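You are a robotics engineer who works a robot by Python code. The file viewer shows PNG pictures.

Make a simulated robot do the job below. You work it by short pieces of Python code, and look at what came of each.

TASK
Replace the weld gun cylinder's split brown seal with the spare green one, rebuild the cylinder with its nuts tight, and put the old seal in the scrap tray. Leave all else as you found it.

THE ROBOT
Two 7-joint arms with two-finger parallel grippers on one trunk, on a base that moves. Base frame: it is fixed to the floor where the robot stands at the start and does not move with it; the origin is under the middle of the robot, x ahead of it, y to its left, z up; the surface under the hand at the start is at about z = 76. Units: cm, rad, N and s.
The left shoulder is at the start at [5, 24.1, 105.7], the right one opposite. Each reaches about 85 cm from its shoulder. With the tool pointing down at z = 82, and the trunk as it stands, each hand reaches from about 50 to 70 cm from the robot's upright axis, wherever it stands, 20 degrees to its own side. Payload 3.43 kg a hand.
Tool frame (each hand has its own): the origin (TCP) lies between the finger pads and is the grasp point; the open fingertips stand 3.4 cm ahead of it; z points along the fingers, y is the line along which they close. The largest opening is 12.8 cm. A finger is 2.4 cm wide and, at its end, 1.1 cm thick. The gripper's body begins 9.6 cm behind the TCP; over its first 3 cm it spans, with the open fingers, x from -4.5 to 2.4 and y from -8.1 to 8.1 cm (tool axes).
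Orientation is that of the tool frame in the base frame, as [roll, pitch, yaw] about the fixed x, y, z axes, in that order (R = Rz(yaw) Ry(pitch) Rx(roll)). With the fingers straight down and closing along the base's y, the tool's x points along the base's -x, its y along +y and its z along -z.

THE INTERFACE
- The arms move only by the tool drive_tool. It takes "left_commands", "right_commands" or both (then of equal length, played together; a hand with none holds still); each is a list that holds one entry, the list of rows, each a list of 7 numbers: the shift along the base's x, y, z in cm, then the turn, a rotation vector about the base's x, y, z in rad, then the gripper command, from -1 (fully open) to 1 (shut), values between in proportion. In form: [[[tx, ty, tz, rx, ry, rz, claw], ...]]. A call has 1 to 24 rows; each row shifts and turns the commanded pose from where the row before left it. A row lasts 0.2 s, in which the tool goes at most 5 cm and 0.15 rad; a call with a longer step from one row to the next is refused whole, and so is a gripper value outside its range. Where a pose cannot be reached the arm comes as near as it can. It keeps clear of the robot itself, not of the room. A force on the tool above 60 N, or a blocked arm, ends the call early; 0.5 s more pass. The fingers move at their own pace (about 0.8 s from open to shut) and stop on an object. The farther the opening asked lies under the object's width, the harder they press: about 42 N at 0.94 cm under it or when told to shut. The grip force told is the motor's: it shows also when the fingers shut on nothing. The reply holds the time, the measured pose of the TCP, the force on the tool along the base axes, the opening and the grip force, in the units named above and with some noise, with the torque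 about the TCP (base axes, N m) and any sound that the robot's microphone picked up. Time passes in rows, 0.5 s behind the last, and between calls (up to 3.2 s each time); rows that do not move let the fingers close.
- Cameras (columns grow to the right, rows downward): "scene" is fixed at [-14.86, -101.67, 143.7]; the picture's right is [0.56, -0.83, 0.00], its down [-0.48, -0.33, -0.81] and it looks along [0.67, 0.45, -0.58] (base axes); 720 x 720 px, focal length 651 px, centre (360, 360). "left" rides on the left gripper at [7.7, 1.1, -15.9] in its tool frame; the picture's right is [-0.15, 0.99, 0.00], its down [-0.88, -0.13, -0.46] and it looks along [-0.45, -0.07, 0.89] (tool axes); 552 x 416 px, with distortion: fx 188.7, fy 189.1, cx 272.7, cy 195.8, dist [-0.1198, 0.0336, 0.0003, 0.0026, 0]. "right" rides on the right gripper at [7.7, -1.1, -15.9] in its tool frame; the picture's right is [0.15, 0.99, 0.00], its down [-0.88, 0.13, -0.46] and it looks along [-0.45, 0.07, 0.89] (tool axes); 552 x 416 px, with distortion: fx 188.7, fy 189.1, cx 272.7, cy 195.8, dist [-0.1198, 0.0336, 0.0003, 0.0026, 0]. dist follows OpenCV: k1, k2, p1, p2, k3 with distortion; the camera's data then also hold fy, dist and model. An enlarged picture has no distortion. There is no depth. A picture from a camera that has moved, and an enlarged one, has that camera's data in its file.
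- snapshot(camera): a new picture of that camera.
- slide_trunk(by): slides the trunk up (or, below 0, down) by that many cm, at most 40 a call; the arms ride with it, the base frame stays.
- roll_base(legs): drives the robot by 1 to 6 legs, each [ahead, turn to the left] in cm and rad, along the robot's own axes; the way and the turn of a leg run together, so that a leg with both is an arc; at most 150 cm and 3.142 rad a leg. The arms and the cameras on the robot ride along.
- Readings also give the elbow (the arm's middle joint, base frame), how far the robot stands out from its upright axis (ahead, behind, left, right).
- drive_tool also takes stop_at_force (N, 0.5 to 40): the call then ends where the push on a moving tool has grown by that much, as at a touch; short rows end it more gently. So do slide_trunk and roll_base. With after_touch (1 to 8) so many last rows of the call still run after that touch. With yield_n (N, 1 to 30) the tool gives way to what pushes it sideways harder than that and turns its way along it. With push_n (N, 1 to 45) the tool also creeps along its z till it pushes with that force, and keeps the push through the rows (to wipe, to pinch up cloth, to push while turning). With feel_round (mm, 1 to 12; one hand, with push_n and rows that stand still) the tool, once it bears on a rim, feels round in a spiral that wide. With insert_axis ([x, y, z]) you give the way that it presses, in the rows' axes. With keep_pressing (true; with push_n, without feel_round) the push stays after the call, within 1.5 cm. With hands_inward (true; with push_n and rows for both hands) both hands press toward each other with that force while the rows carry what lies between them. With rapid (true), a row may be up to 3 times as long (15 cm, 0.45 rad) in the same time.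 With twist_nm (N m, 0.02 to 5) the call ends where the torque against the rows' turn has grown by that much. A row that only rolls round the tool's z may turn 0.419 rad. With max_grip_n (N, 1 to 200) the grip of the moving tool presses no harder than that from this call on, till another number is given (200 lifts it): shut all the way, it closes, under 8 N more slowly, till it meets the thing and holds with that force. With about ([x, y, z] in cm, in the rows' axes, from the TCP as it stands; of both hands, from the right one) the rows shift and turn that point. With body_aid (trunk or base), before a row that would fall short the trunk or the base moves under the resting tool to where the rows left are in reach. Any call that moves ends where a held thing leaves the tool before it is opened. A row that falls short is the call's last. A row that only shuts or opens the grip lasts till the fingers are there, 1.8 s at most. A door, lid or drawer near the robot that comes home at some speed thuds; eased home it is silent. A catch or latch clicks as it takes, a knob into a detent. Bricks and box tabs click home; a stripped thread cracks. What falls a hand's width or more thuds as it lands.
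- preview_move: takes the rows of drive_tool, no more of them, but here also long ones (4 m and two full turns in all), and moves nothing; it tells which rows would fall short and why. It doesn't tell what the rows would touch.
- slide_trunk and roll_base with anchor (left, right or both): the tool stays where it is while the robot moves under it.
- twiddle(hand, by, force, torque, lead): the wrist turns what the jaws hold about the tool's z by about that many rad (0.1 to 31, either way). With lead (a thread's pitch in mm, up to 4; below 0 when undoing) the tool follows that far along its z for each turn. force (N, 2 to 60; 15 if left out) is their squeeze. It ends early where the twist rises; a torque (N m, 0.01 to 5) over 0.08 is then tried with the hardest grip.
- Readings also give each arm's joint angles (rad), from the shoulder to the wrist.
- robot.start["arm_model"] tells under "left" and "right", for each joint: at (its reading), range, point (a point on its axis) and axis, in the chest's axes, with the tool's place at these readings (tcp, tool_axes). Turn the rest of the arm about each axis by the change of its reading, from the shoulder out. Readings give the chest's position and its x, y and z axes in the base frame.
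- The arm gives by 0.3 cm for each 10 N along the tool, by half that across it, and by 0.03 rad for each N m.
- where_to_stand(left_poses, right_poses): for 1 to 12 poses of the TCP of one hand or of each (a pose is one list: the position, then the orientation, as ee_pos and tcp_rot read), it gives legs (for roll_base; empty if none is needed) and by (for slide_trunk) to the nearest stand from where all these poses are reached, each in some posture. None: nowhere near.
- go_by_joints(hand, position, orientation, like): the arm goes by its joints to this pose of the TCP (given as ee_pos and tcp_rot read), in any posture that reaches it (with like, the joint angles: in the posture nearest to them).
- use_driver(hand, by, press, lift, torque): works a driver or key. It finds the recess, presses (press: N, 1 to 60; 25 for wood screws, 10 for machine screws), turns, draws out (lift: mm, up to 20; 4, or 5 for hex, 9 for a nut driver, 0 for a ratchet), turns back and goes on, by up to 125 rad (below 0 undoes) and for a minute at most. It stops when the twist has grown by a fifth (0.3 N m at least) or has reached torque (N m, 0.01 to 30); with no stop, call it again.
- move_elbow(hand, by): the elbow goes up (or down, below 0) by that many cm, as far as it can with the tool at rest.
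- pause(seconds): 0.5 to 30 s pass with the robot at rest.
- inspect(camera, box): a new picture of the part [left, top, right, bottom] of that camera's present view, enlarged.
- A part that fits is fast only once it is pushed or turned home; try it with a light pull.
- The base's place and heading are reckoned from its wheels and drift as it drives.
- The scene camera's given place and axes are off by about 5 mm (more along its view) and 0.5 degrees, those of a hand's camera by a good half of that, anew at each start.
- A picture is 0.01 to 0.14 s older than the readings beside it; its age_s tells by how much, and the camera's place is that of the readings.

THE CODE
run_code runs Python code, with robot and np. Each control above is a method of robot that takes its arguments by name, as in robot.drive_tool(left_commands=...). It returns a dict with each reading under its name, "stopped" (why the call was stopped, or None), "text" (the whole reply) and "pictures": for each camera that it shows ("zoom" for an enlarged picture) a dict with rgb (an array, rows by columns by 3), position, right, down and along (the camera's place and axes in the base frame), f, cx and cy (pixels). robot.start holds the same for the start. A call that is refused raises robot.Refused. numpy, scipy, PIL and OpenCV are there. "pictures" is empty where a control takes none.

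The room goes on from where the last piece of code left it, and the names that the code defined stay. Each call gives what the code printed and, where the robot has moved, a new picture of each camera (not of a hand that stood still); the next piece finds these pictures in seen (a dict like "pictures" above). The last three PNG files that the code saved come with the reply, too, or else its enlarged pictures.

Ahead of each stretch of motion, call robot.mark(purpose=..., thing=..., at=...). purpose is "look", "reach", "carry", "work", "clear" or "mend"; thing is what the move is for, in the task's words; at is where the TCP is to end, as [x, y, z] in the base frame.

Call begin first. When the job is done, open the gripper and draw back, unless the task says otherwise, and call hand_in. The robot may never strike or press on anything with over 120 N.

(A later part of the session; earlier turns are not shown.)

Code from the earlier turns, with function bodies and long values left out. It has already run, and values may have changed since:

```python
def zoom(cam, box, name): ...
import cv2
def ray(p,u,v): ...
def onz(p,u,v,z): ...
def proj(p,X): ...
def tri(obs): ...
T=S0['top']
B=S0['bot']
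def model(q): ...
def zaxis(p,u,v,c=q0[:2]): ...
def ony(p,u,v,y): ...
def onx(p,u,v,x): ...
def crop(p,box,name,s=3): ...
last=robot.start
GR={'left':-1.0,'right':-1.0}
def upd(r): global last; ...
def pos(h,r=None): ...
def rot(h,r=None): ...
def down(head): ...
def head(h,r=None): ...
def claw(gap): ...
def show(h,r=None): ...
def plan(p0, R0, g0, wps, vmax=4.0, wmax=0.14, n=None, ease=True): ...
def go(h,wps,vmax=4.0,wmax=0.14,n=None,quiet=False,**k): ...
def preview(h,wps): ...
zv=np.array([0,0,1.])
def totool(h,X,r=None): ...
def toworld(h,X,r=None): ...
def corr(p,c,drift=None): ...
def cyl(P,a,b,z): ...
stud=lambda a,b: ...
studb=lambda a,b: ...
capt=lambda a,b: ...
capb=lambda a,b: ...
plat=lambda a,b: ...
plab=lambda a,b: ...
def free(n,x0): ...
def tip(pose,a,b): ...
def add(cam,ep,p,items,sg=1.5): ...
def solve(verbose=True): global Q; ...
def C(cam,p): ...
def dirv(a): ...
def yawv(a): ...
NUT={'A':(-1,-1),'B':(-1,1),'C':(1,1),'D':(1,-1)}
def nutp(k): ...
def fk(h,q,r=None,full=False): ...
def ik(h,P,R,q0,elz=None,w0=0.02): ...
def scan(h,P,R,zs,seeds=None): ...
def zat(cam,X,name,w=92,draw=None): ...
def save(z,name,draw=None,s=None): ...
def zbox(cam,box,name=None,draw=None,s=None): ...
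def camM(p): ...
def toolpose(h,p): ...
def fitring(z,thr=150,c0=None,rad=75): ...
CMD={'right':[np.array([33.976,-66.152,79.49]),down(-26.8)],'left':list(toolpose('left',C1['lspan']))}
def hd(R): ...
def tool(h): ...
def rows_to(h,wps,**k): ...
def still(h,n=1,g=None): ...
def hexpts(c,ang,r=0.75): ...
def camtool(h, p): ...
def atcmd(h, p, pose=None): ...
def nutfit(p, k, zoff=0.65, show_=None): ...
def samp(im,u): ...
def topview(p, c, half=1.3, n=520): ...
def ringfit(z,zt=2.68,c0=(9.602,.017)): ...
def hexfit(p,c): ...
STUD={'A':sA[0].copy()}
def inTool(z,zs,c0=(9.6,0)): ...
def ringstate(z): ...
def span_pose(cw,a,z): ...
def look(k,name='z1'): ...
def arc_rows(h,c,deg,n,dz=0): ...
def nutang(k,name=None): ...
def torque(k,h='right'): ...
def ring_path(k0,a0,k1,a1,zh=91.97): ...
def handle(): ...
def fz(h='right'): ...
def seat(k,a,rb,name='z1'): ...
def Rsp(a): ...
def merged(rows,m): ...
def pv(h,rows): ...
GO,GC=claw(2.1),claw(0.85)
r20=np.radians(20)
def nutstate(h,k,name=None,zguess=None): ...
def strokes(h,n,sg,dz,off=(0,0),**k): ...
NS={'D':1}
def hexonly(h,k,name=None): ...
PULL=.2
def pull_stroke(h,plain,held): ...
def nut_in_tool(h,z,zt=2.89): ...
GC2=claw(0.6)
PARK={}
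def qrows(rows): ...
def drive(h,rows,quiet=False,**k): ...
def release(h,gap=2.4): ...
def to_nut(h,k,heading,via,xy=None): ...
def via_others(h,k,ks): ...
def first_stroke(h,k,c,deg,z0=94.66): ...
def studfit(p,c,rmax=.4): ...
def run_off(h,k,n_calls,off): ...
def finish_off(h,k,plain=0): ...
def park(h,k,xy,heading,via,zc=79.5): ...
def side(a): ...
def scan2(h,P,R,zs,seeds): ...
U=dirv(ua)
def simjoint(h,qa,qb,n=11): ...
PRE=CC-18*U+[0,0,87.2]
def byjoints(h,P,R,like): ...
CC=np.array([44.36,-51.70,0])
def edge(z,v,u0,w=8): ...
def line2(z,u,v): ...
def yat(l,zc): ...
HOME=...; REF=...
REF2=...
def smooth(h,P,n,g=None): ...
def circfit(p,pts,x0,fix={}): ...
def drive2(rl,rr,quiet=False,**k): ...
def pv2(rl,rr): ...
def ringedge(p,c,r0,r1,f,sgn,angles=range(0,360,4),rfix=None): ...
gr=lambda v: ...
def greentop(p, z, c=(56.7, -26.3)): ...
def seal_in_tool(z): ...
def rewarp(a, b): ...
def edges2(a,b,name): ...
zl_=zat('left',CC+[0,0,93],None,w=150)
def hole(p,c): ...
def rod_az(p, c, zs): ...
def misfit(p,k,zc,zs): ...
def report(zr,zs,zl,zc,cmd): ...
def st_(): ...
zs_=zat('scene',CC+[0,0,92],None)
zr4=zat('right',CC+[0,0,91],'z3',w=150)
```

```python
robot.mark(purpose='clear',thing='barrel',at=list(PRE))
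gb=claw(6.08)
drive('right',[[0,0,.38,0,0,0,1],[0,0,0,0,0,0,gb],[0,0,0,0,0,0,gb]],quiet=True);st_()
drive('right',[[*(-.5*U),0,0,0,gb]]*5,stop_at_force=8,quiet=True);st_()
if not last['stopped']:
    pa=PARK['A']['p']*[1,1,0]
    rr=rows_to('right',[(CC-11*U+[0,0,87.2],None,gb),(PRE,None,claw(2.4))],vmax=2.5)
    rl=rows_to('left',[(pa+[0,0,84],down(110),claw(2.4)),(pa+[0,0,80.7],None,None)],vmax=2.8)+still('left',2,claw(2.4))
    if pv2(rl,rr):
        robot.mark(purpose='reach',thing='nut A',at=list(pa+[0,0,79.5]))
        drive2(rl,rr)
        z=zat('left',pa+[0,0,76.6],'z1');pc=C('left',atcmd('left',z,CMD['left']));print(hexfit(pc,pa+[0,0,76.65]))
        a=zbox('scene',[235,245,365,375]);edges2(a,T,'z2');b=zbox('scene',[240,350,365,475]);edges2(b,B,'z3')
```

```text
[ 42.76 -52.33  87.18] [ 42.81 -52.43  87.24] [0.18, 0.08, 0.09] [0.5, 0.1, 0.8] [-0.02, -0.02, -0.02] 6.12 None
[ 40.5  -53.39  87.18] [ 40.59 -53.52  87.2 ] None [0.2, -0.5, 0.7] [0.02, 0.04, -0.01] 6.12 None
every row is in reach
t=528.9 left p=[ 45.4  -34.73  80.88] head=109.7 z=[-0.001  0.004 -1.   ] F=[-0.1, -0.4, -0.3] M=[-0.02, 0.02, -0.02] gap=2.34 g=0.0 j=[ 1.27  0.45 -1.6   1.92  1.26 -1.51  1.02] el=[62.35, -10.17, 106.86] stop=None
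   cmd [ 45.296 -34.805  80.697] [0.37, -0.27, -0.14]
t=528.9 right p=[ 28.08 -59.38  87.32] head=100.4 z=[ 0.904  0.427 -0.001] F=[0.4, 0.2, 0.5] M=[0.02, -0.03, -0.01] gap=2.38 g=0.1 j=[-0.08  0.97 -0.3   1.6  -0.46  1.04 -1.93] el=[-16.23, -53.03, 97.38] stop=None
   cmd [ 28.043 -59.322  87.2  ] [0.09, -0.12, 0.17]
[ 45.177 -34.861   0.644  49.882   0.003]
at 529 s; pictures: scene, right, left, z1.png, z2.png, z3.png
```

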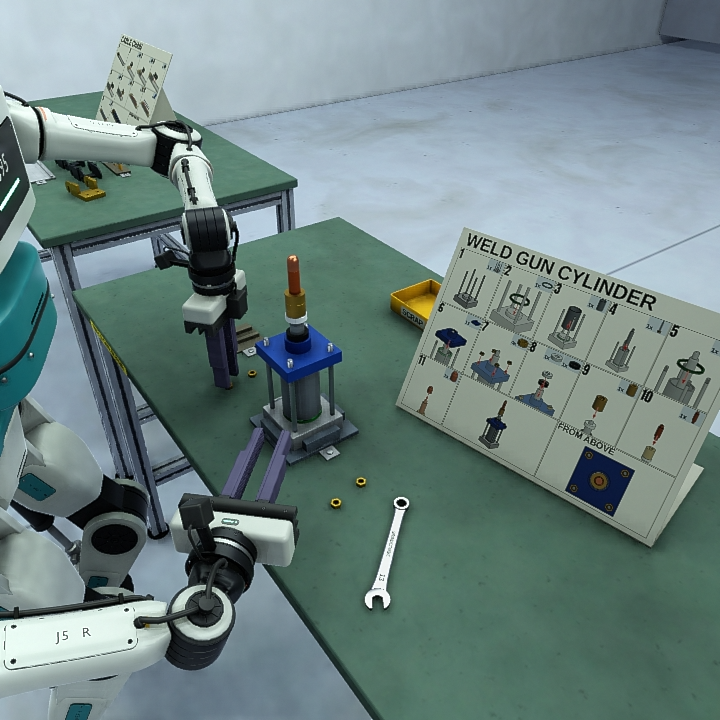

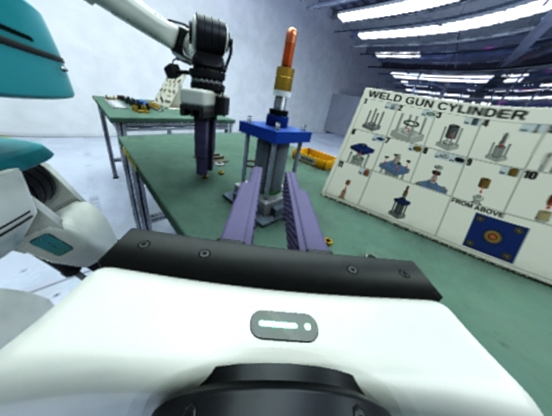

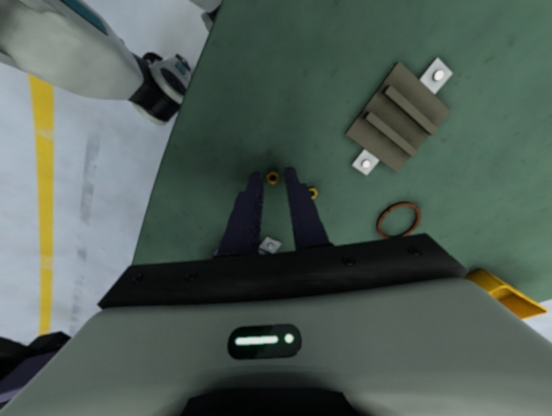

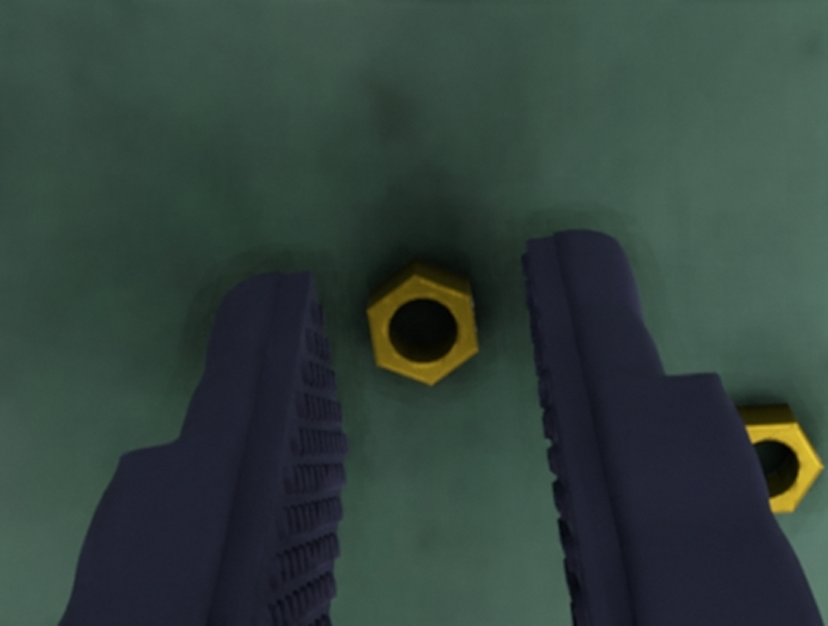

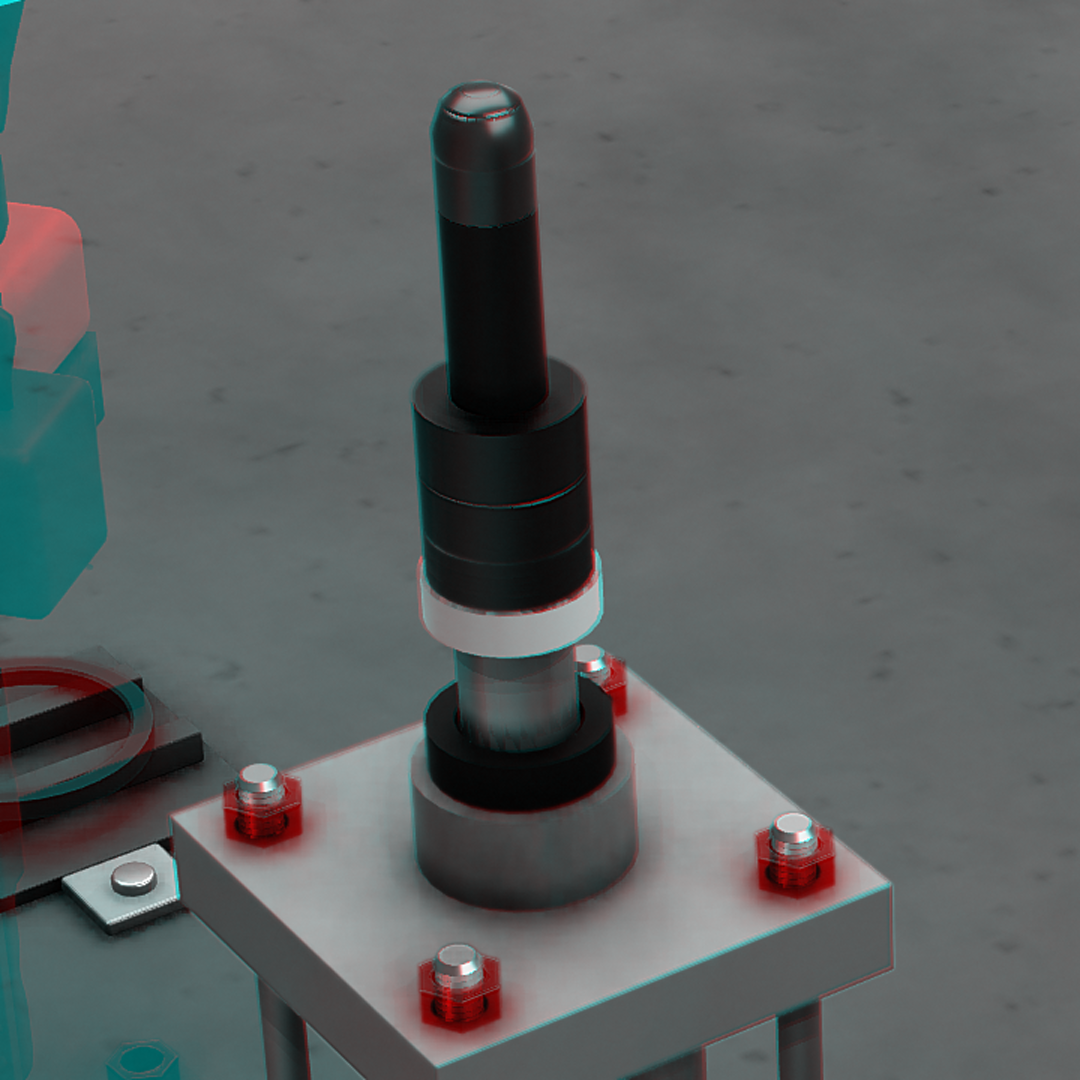

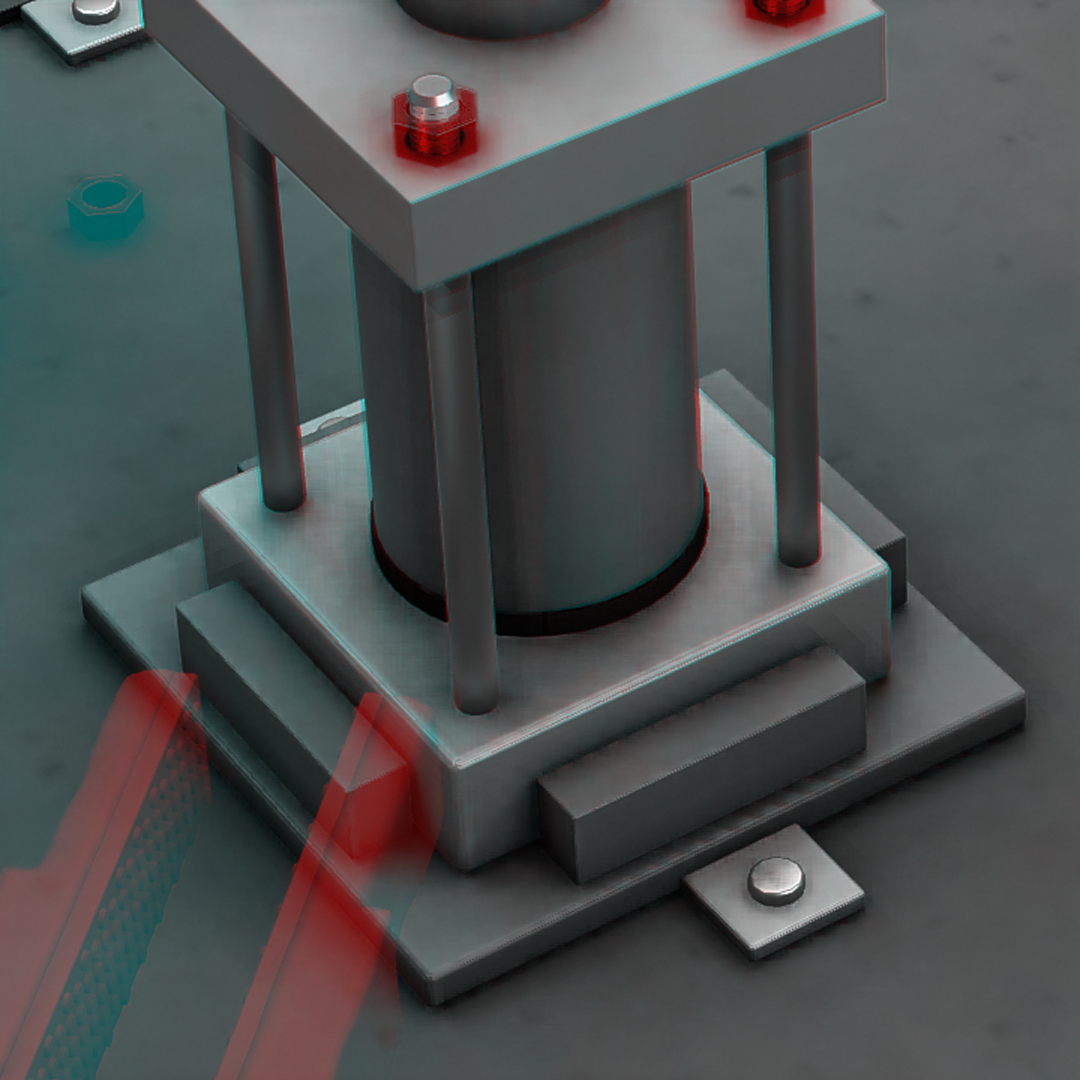

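```python
def pick(h,c,z=79.48):
    d=np.r_[c[:2],z]-CMD[h][0];g=claw(2.0)
    drive(h,[[d[0],d[1],d[2]*.5,0,0,0,g],[0,0,d[2]*.35,0,0,0,g],[0,0,d[2]*.15,0,0,0,g],[0,0,0,0,0,0,GC2],[0,0,0,0,0,0,GC2]],quiet=True)
    zz=zat(h,CMD[h][0]-[0,0,3],None);hx=nut_in_tool(h,zz)[0];print('picked',hx,last[h+'_finger_gap'],last[h+'_grip_force'],last[h+'_force']);return 1.15<last[h+'_finger_gap']<1.36
def hover(h,k,heading,via):
    c=STUD[k];robot.mark(purpose='carry',thing='nut '+k+' to its stud',at=[c[0],c[1],95.2])
    rows=rows_to(h,via+[([c[0],c[1],97.2],down(heading),None),([c[0],c[1],96.0],None,None)],vmax=3.3)+still(h,3)
    if not pv(h,rows): return None
    drive(h,rows);return aim(h,k)
def aim(h,k,name='z1'):
    z=zat(h,STUD[k],name);hx,ct=nut_in_tool(h,z);nb=CMD[h][0]+CMD[h][1].apply([hx[0],hx[1],3.54]);est=[]
    for j in 'ABCD':
        if j==k: continue
        zz=zat(h,stud(*NUT[j])(Q),None);pc=C(h,atcmd(h,zz,CMD[h]));s=studfit(pc,STUD[j])
        if s[2]<.012 and abs(s[1]-.3)<.02: est.append((j,s[0][:2]-nutp(j)[:2]+nutp(k)[:2]))
    print('nut',hx,nb,'stud by others',est);return z,nb,est
hx=hexfit(pc,pa+[0,0,76.65])
if pick('left',pa[:2]+(hx[:2]-pa[:2])*.8):
    p=CMD['left'][0]
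    res=hover('left','A',55,[(p+[0,0,4],None,None),([43,-37,92],down(100),None),([38.5,-43,97],down(75),None),([37.5,-51,97.6],down(57),None)])
    zr_=zat('right',STUD['A'],'z2');zs_=zat('scene',STUD['A'],'z3')
```

```text
picked [ 0.04  -0.012  0.648  0.003  0.007] 1.23 29.0 [-1.1, -0.8, -0.3]
every row is in reach
t=533.9 left p=[ 39.96 -53.55  95.96] head=54.9 z=[ 0.     0.005 -1.   ] F=[-0.6, 0.2, 0.0] M=[-0.02, 0.02, -0.01] gap=1.23 g=28.6 j=[ 1.57 -0.17 -1.42  1.09  1.5  -1.7  -0.16] el=[51.29, -25.74, 116.22] stop=None
   cmd [ 40.176 -53.545  95.997] 55.02 cam [ 40.143 -53.544  96.124] 54.98 meanF [0.32, -0.13, -0.2]
nut [ 0.045 -0.008  0.647 59.954  0.007] [ 40.196 -53.504  92.457] stud by others [('B', array([ 40.186, -53.648])), ('C', array([ 40.213, -53.601])), ('D', array([ 40.264, -53.63 ]))]
at 534 s; pictures: scene, left, z1.png, z2.png, z3.png
```

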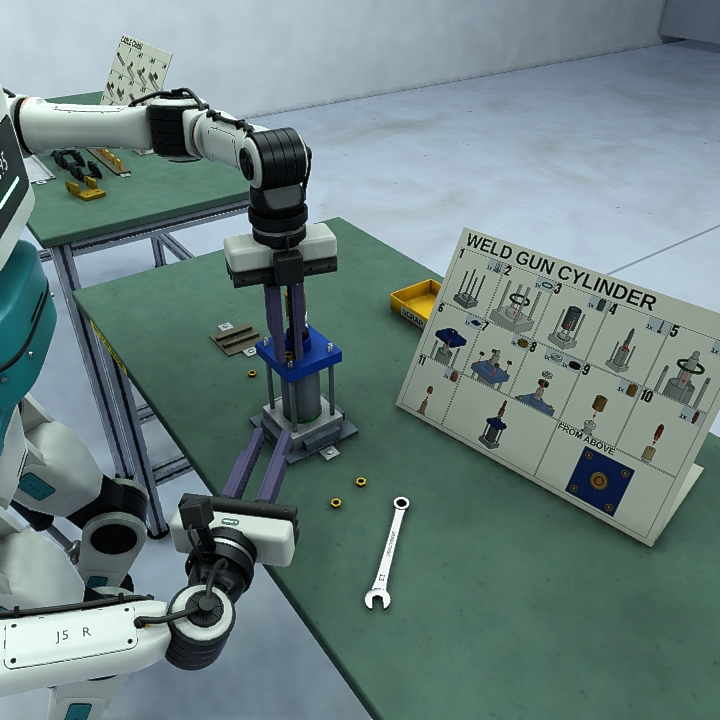

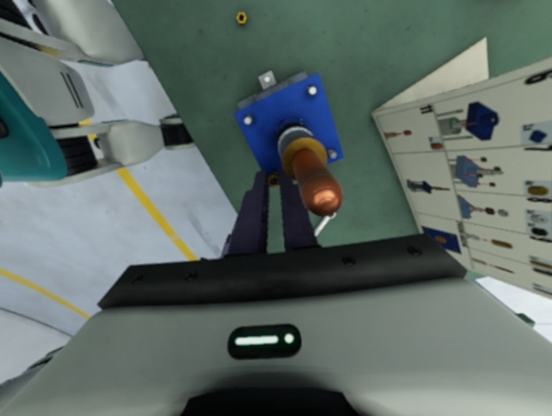

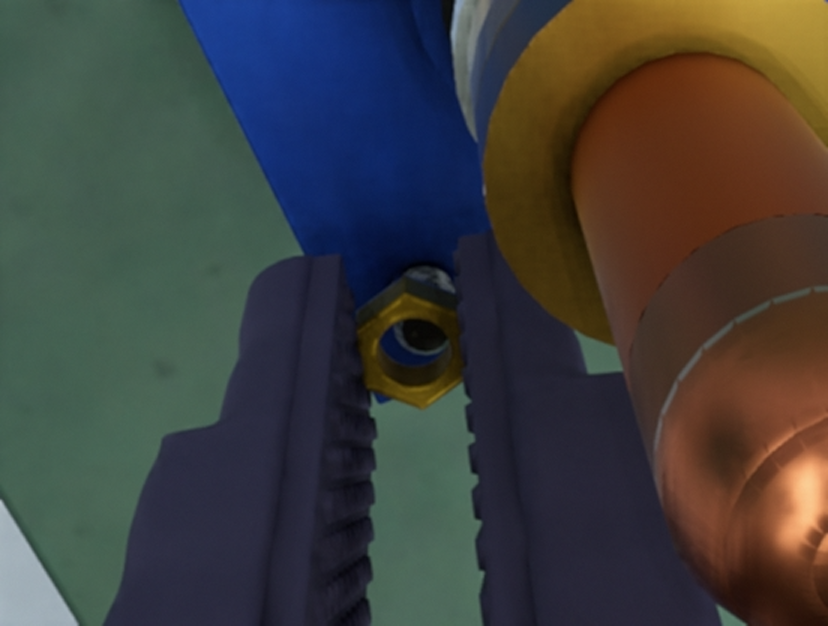

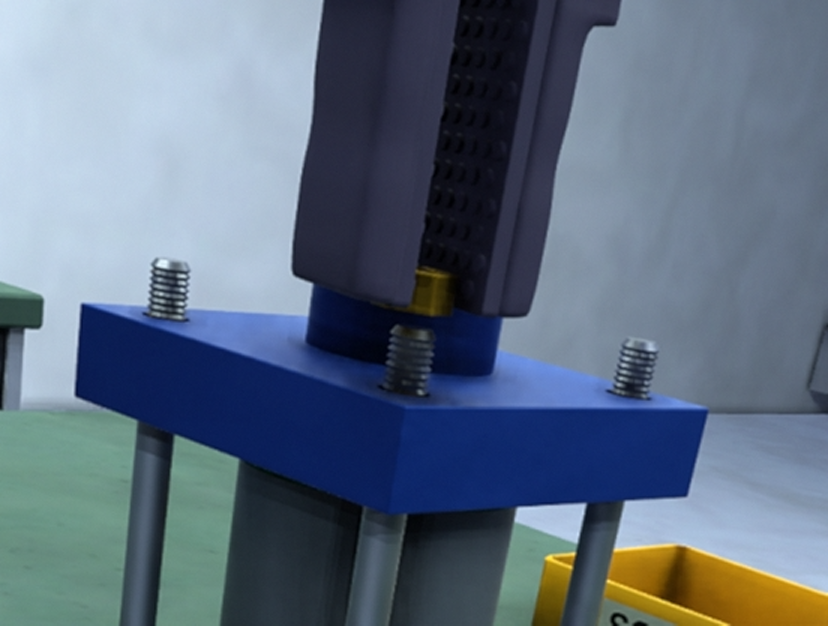

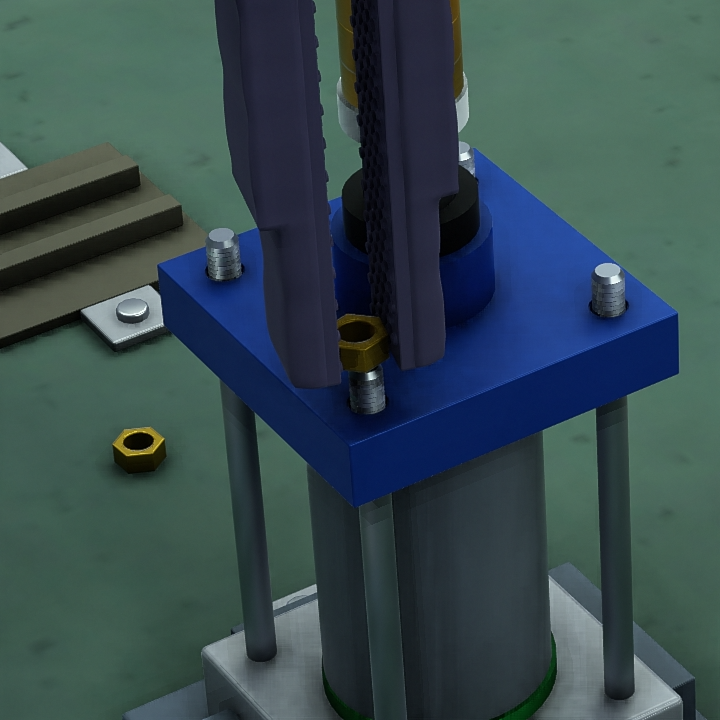

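```python
def set_on(h,k,off,zend=95.1):
    g=GR[h];robot.mark(purpose='work',thing='screw on nut '+k,at=[STUD[k][0],STUD[k][1],94.66]);dz=CMD[h][0][2]-.15-zend
    drive(h,[[off[0],off[1],-.15,0,0,0,g],[0,0,0,0,0,0,g]]+[[0,0,-dz/6,0,0,0,g]]*6+still(h,2),stop_at_force=5)
set_on('left','A',[.06,-.09])
z=zat('left',STUD['A'],'z1');zr_=zat('right',STUD['A'],'z2');zs_=zat('scene',STUD['A'],'z3')
```

```text
t=536.4 left p=[ 40.07 -53.62  95.24] head=54.8 z=[-0.001  0.006 -1.   ] F=[-0.7, -0.3, -0.2] M=[0.02, 0.01, -0.02] gap=1.21 g=25.3 j=[ 1.55 -0.18 -1.43  1.08  1.49 -1.7  -0.17] el=[50.91, -25.95, 115.6] stop=stopped in row 10 (left hand): the force on the tool changed by as much as was asked; the commanded pose now lies on the row's line, as far along as the tool got
   cmd [ 40.236 -53.635  95.32 ] 55.02 cam [ 40.219 -53.692  95.401] 54.97 meanF [-2.61, 1.18, 3.48]
at 536 s; pictures: scene, right, left, z1.png, z2.png, z3.png
```

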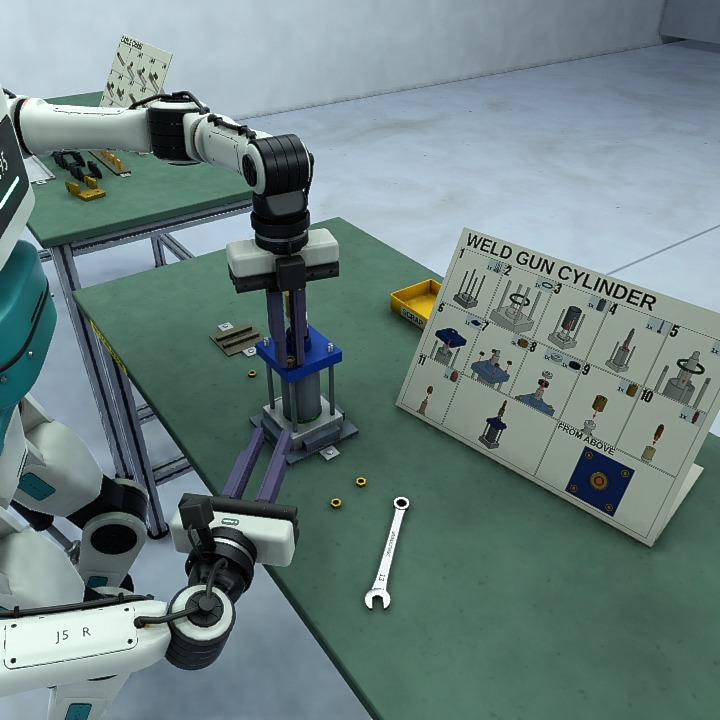

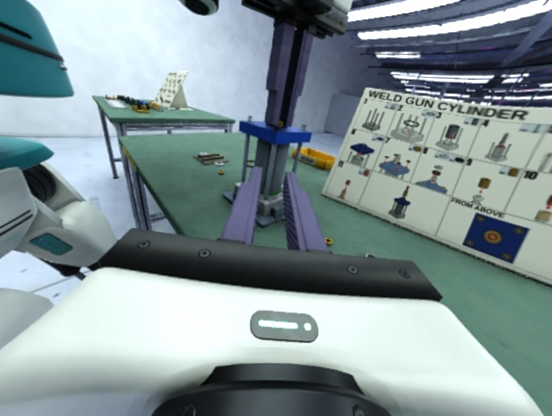

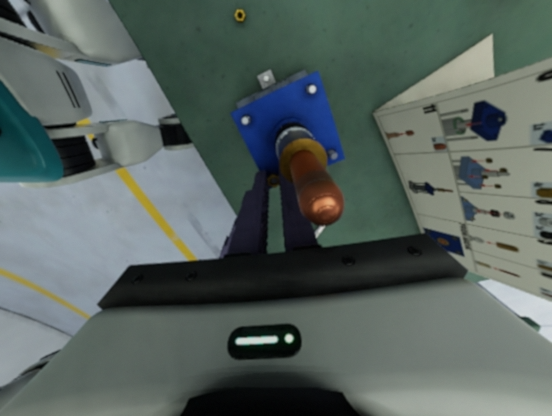

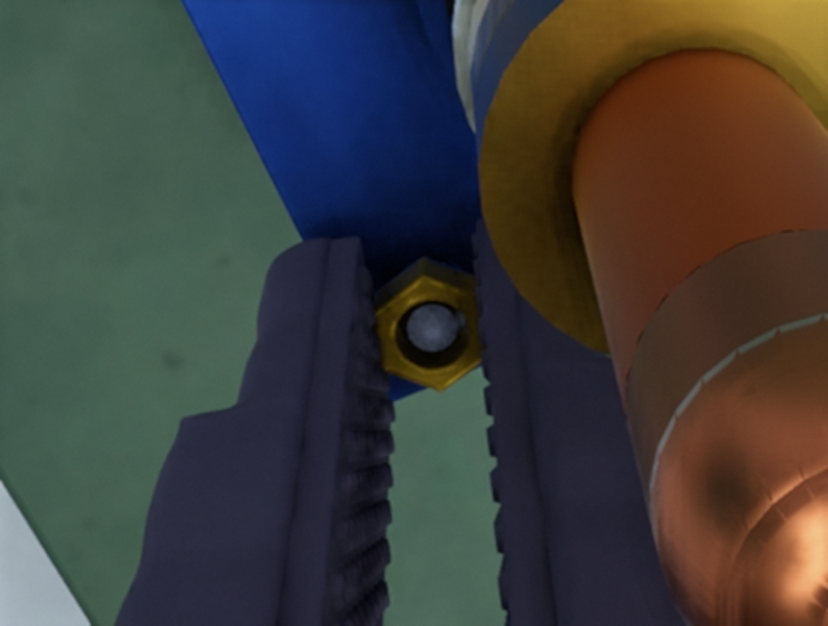

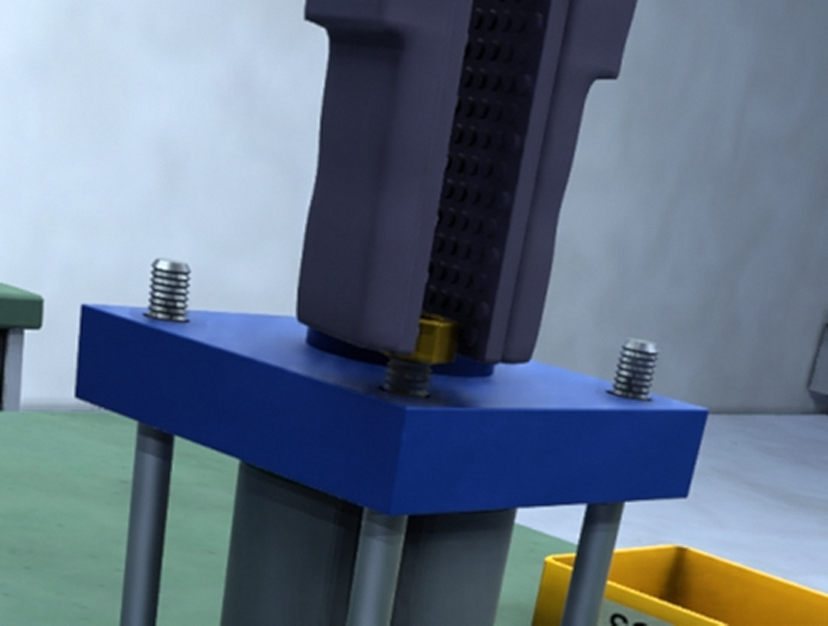

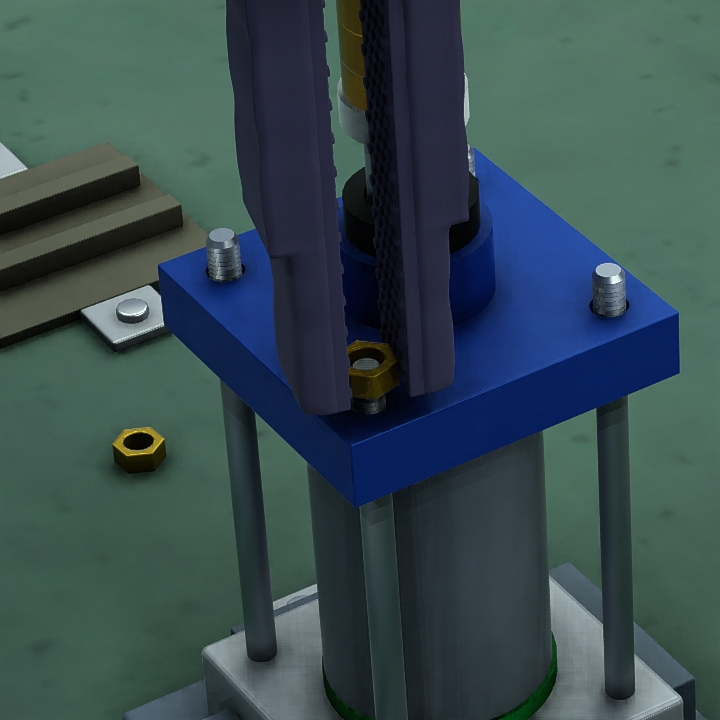

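```python
def start_thread(h,k,off=(0,0),push=.12):
    rows=[[off[0]/3,off[1]/3,-(push+.021)/3,0,0,-r20,GR[h]]]*3+[[0,0,0,0,0,0,GO]]+[[0,0,push/3,0,0,r20,GO]]*3
    rows+=[[0,0,0,0,0,0,GC]]+[[0,0,-(push+.021)/3,0,0,-r20,GC]]*3+[[0,0,0,0,0,0,GO]]+[[0,0,push/3,0,0,r20,GO]]*3
    rows+=[[0,0,0,0,0,0,GC]]+[[0,0,(PULL-.021)/3,0,0,-r20,GC]]*3+[[0,0,0,0,0,0,GC]]*2
    drive(h,rows);NS[k]=3;return fz(h)<-2
caught=start_thread('left','A',(-.04,.04));print(caught)
z=zat('left',STUD['A'],'z1');zr_=zat('right',STUD['A'],'z2')
```

```text
t=543.1 left p=[ 40.15 -53.69  95.17] head=-5.2 z=[ 0.005  0.009 -1.   ] F=[-0.3, 0.5, -3.6] M=[-0.01, -0.01, 0.02] gap=1.28 g=15.1 j=[ 1.56 -0.18 -1.44  1.07  1.5  -1.69 -1.22] el=[51.04, -26.06, 115.73] stop=None
   cmd [ 40.196 -53.595  95.46 ] -4.97 cam [ 40.206 -53.759  95.223] -5.12 meanF [-0.05, -0.11, -2.67]
True
at 543 s; pictures: scene, right, left, z1.png, z2.png
```

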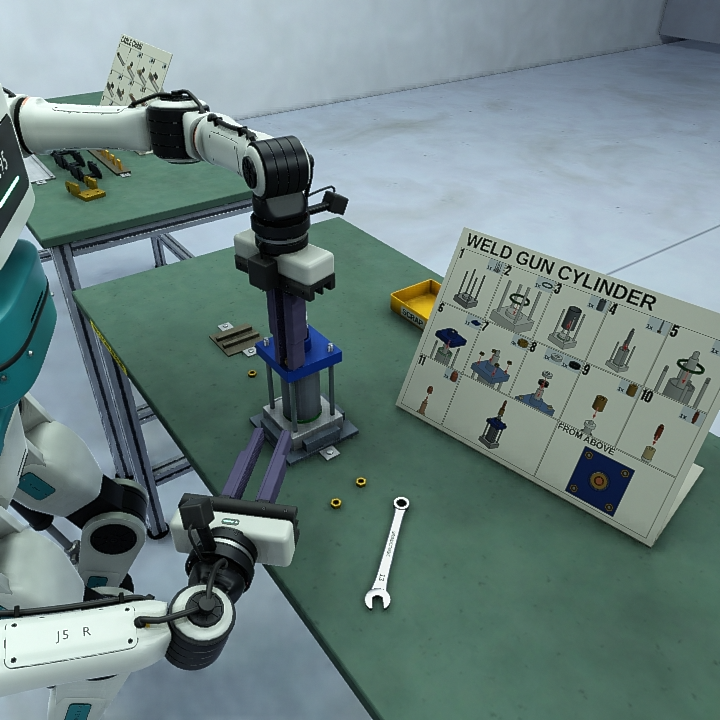

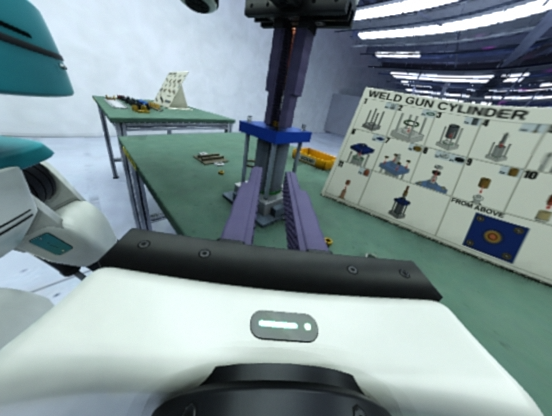

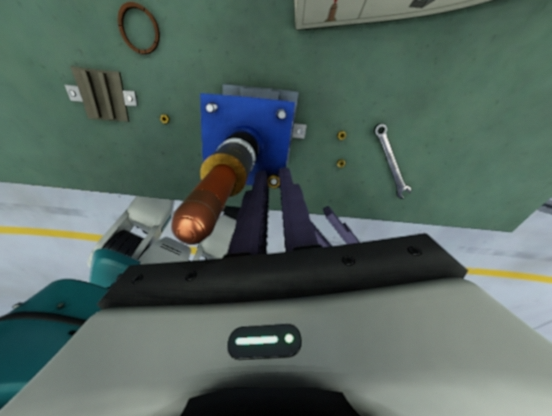

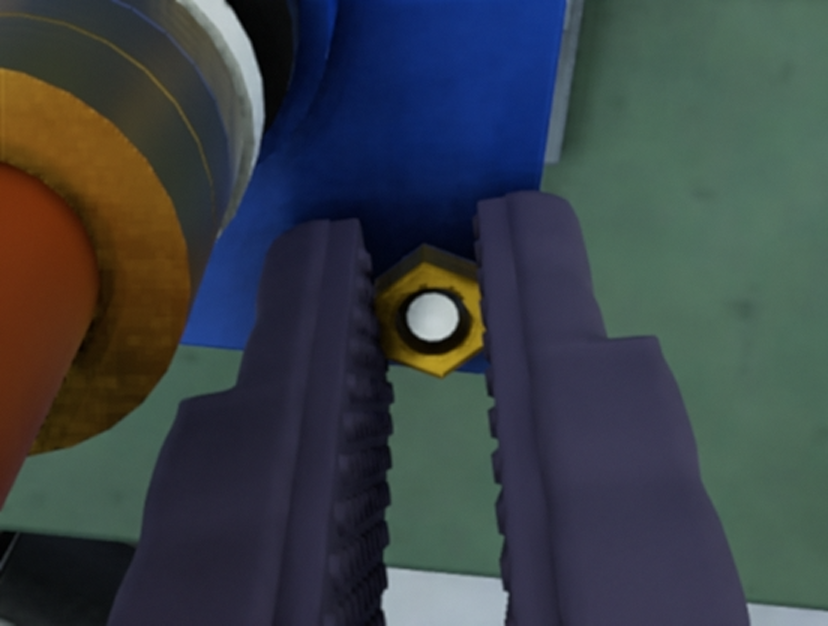

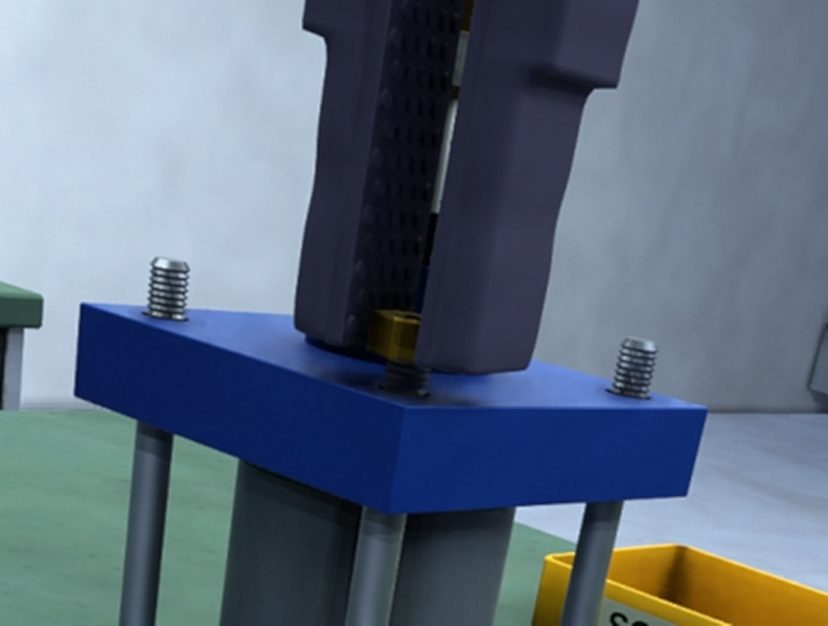

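```python
def run_on(h,k,n_calls,up=0):
    drive(h,[[0,0,0,0,0,0,GO]]+[[0,0,(-PULL+up)/3,0,0,r20,GO]]*3,quiet=True);off=(0,0)
    for i in range(n_calls):
        strokes(h,3,-1,-.0208,off=off);NS[k]+=3;off=(0,0)
        if NS[k]>12:
            st=nutstate(h,k,'z1');e=st['stud']-CMD[h][0][:2];print(NS[k],last['time_s'],last[h+'_force'],last['stopped'],st,e.round(2),pos(h)[2],CMD[h][0][2].round(2))
            bad=st['lat']<.03 and abs(st['rise']-(.6-NS[k]*.0208))>.12
        else:
            hx=hexonly(h,k,'z1');e=hx[:2]-CMD[h][0][:2];print(NS[k],last['time_s'],last[h+'_force'],last['stopped'],hx,e.round(2),pos(h)[2],CMD[h][0][2].round(2));bad=False
        if np.linalg.norm(e)>.13: off=e*.6
        if last['stopped'] or bad or np.linalg.norm(e)>.35: print('halt');return False
    return True
CMD['left'][0][2]-=.12
ok=run_on('left','A',8,up=.08)
zr_=zat('right',STUD['A'],'z2')
```

```text
6 553.3 [0.1, 0.4, 0.0] None [ 40.213 -53.535   0.646  54.699   0.003] [0.02 0.06] 95.39 95.16
9 561.1 [0.6, 0.2, -0.3] None [ 40.215 -53.484   0.649  57.198   0.004] [0.02 0.11] 95.19 95.1
12 569.2 [0.1, -0.5, -0.6] None [ 40.248 -53.596   0.649  55.338   0.004] [ 0.05 -0.  ] 95.14 95.04
15 577.3 [-0.3, 0.0, -0.1] None {'stud': array([ 40.149, -53.587]), 'r': np.float64(0.3), 'rise': np.float64(0.29), 'ang': np.float64(55.1), 'ap': np.float64(0.651), 'res': np.float64(0.004), 'lat': 0.004} [-0.05  0.01] 95.13 94.98
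18 585.8 [0.0, -0.3, 0.0] None {'stud': array([ 40.239, -53.577]), 'r': np.float64(0.301), 'rise': np.float64(0.229), 'ang': np.float64(55.0), 'ap': np.float64(0.65), 'res': np.float64(0.003), 'lat': 0.002} [0.04 0.02] 95.09 94.92
21 593.9 [0.6, -0.1, -0.1] None {'stud': array([ 40.244, -53.593]), 'r': np.float64(0.302), 'rise': np.float64(0.164), 'ang': np.float64(55.2), 'ap': np.float64(0.651), 'res': np.float64(0.003), 'lat': 0.005} [0.05 0.  ] 94.92 94.86
24 602.2 [-0.5, -0.3, 0.7] None {'stud': array([ 40.247, -53.538]), 'r': np.float64(0.298), 'rise': np.float64(0.108), 'ang': np.float64(55.1), 'ap': np.float64(0.65), 'res': np.float64(0.004), 'lat': 0.006} [0.05 0.06] 94.97 94.8
27 610.5 [-0.2, -0.2, 0.3] None {'stud': array([ 40.136, -53.543]), 'r': np.float64(0.299), 'rise': np.float64(0.042), 'ang': np.float64(56.0), 'ap': np.float64(0.652), 'res': np.float64(0.003), 'lat': 0.004} [-0.06  0.05] 94.91 94.74
at 610 s; pictures: scene, right, left, z1.png, z2.png
```

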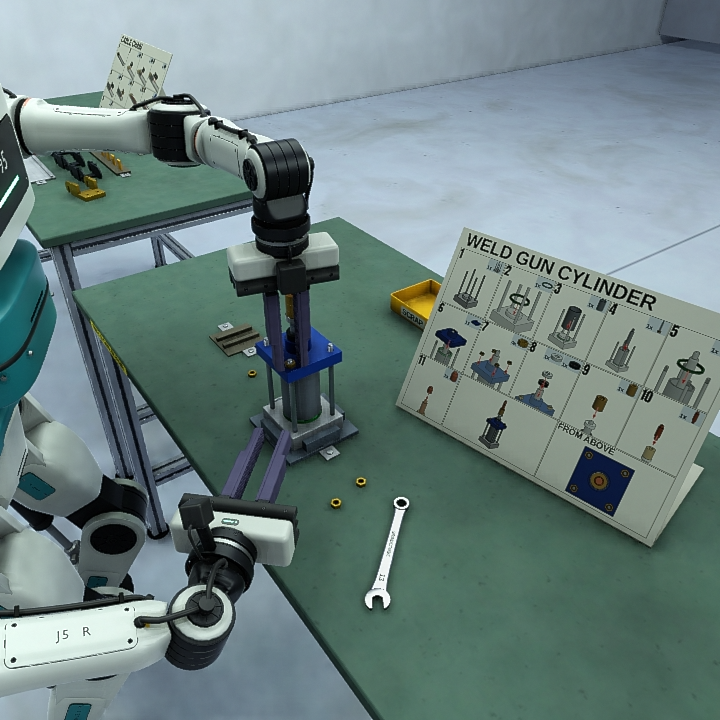

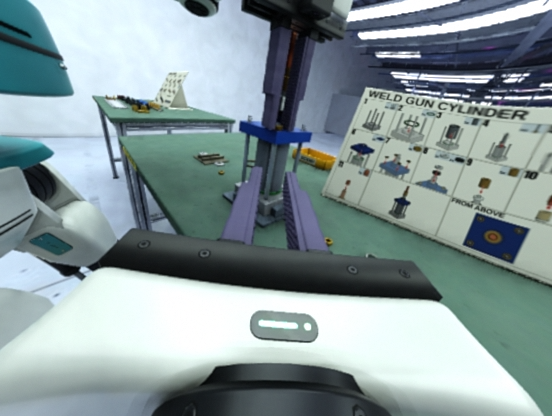

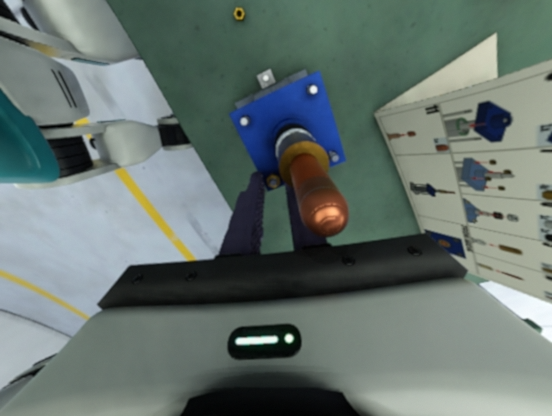

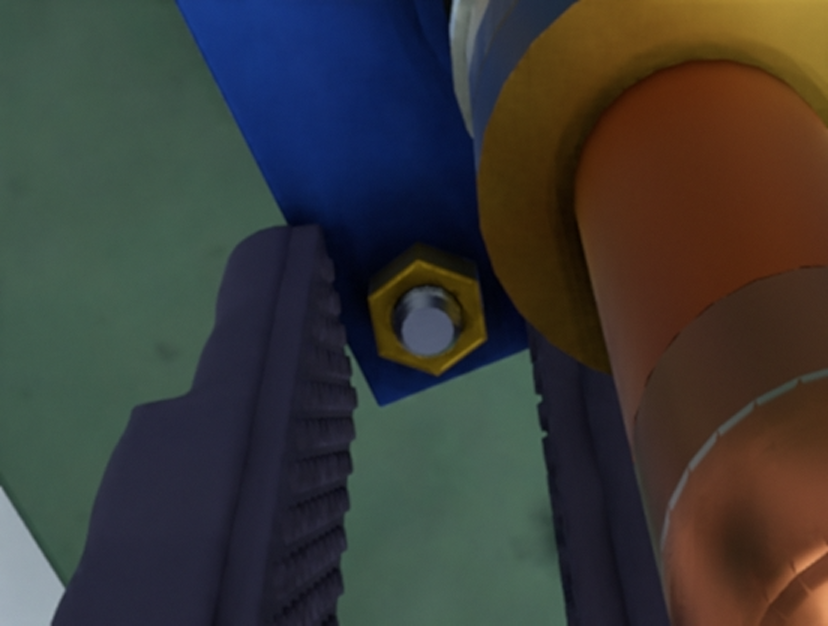

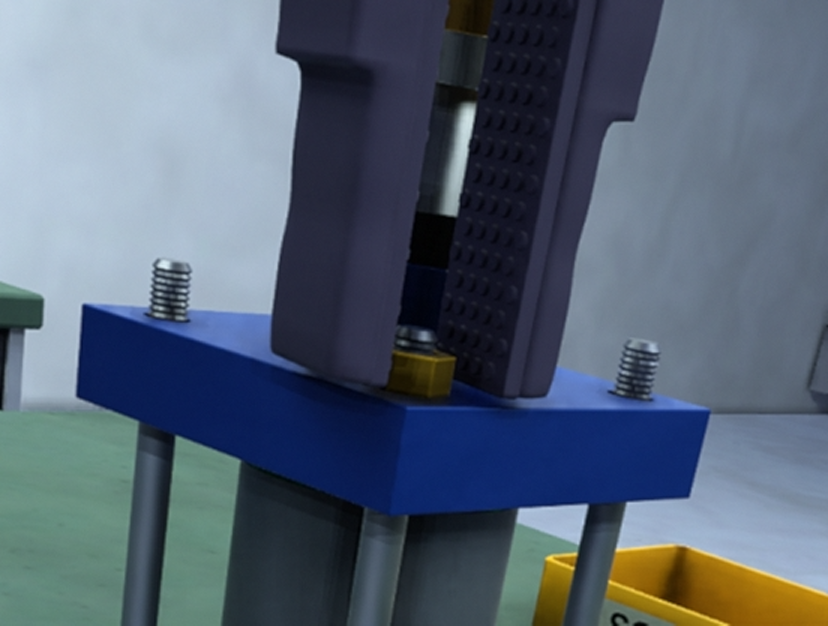

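```python
print(nutstate('left','A'))
robot.mark(purpose='work',thing='screw on nut A',at=[40.2,-53.6,94.68])
strokes('left',2,-1,-.0208);NS['A']+=2
show('left');print(CMD['left'][0]);print(nutstate('left','A','z1'))
```

```text
{'stud': array([ 40.135, -53.543]), 'r': np.float64(0.299), 'rise': np.float64(0.04), 'ang': np.float64(56.1), 'ap': np.float64(0.652), 'res': np.float64(0.003), 'lat': 0.004}
t=616.0 left p=[ 40.21 -53.6   94.93] head=54.9 z=[-0.003  0.005 -1.   ] F=[-0.7, 0.7, 0.6] M=[0.02, -0.02, 0.01] gap=2.16 g=0.1 j=[ 1.55 -0.17 -1.44  1.08  1.49 -1.68 -0.17] el=[51.12, -25.72, 115.46] stop=None
[ 40.196 -53.595  94.7  ]
{'stud': array([ 40.19 , -53.562]), 'r': np.float64(0.301), 'rise': np.float64(-0.014), 'ang': np.float64(55.5), 'ap': np.float64(0.652), 'res': np.float64(0.003), 'lat': 0.008}
at 616 s; pictures: scene, z1.png
```

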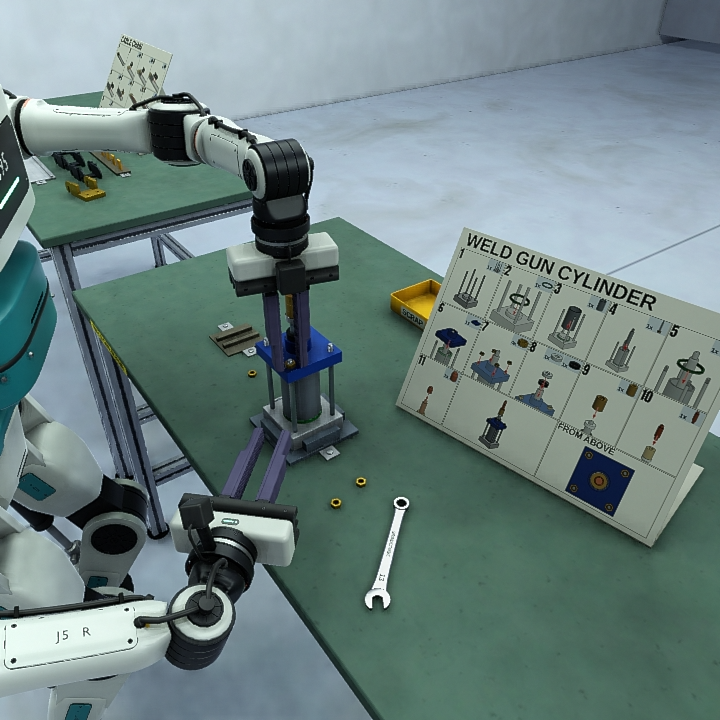

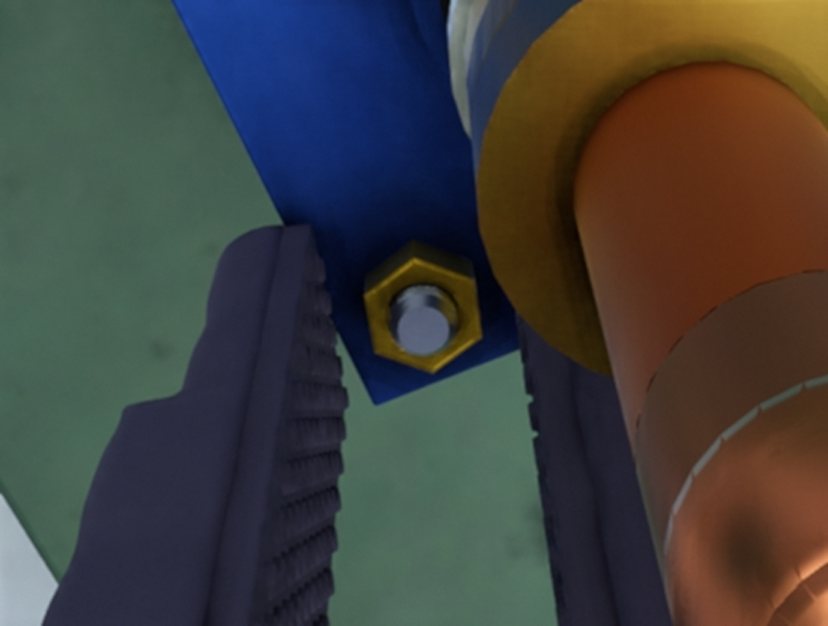

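```python
h='left'
r10=np.radians(10)
rows=[[0,0,0,0,0,0,GC]]+[[0,0,-.003,0,0,-r10,GC]]*5+[[0,0,0,0,0,0,GC]]*2
drive(h,rows,twist_nm=0.25)
print(last['text'])
print(nutstate('left','A','z1'))
```

```text
t=618.1 left p=[ 40.22 -53.61  94.91] head=4.8 z=[-0.002  0.003 -1.   ] F=[-0.4, 0.8, 0.4] M=[-0.02, 0.0, -0.01] gap=1.26 g=15.0 j=[ 1.56 -0.17 -1.45  1.08  1.5  -1.67 -1.04] el=[51.05, -26.0, 115.56] stop=None
   cmd [ 40.196 -53.595  94.68 ] 5.0 cam [ 40.077 -53.817  95.025] 4.93 meanF [-0.15, -0.36, 0.39]
time_s: 618.1
left_ee_pos: [40.22, -53.61, 94.91]
left_tcp_rot: [-3.138, 0.002, 0.084]
left_force: [-0.4, 0.8, 0.4]
left_mean force: [-0.15, -0.36, 0.39]
left_moment: [-0.02, 0.0, -0.01]
left_finger_gap: 1.26
left_grip_force: 15.0
left_joint angles: [1.557, -0.173, -1.454, 1.08, 1.504, -1.672, -1.04]
left_elbow: [51.05, -26.0, 115.56]
right_ee_pos: [28.08, -59.37, 87.31]
right_tcp_rot: [1.823, -1.564, 1.76]
right_force: [-0.7, 0.1, -0.1]
right_mean force: [0.18, 0.26, -0.07]
right_moment: [0.0, 0.04, 0.02]
right_finger_gap: 2.38
right_grip_force: 0.0
right_joint angles: [-0.082, 0.969, -0.297, 1.597, -0.459, 1.04, -1.936]
right_elbow: [-16.16, -52.5, 97.66]
left joints allow a turn about the tool's z of: [1.92, -4.014]
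trunk travel left (down, up): [-32.9, 7.2]
robot x, y, heading: [14.02, -13.73, -0.765]
stands out: [54.8, 28.0, 30.0, 56.0]
chest position: [14.16, -13.73, 115.73]
chest axes: [[0.719, -0.695, 0.0], [0.695, 0.719, 0.0], [0.0, 0.0, 1.0]]
{'stud': array([ 40.214, -53.582]), 'r': np.float64(0.301), 'rise': np.float64(-0.037), 'ang': np.float64(5.9), 'ap': np.float64(0.645), 'res': np.float64(0.008), 'lat': 0.001}
at 618 s; pictures: scene, left, z1.png
```

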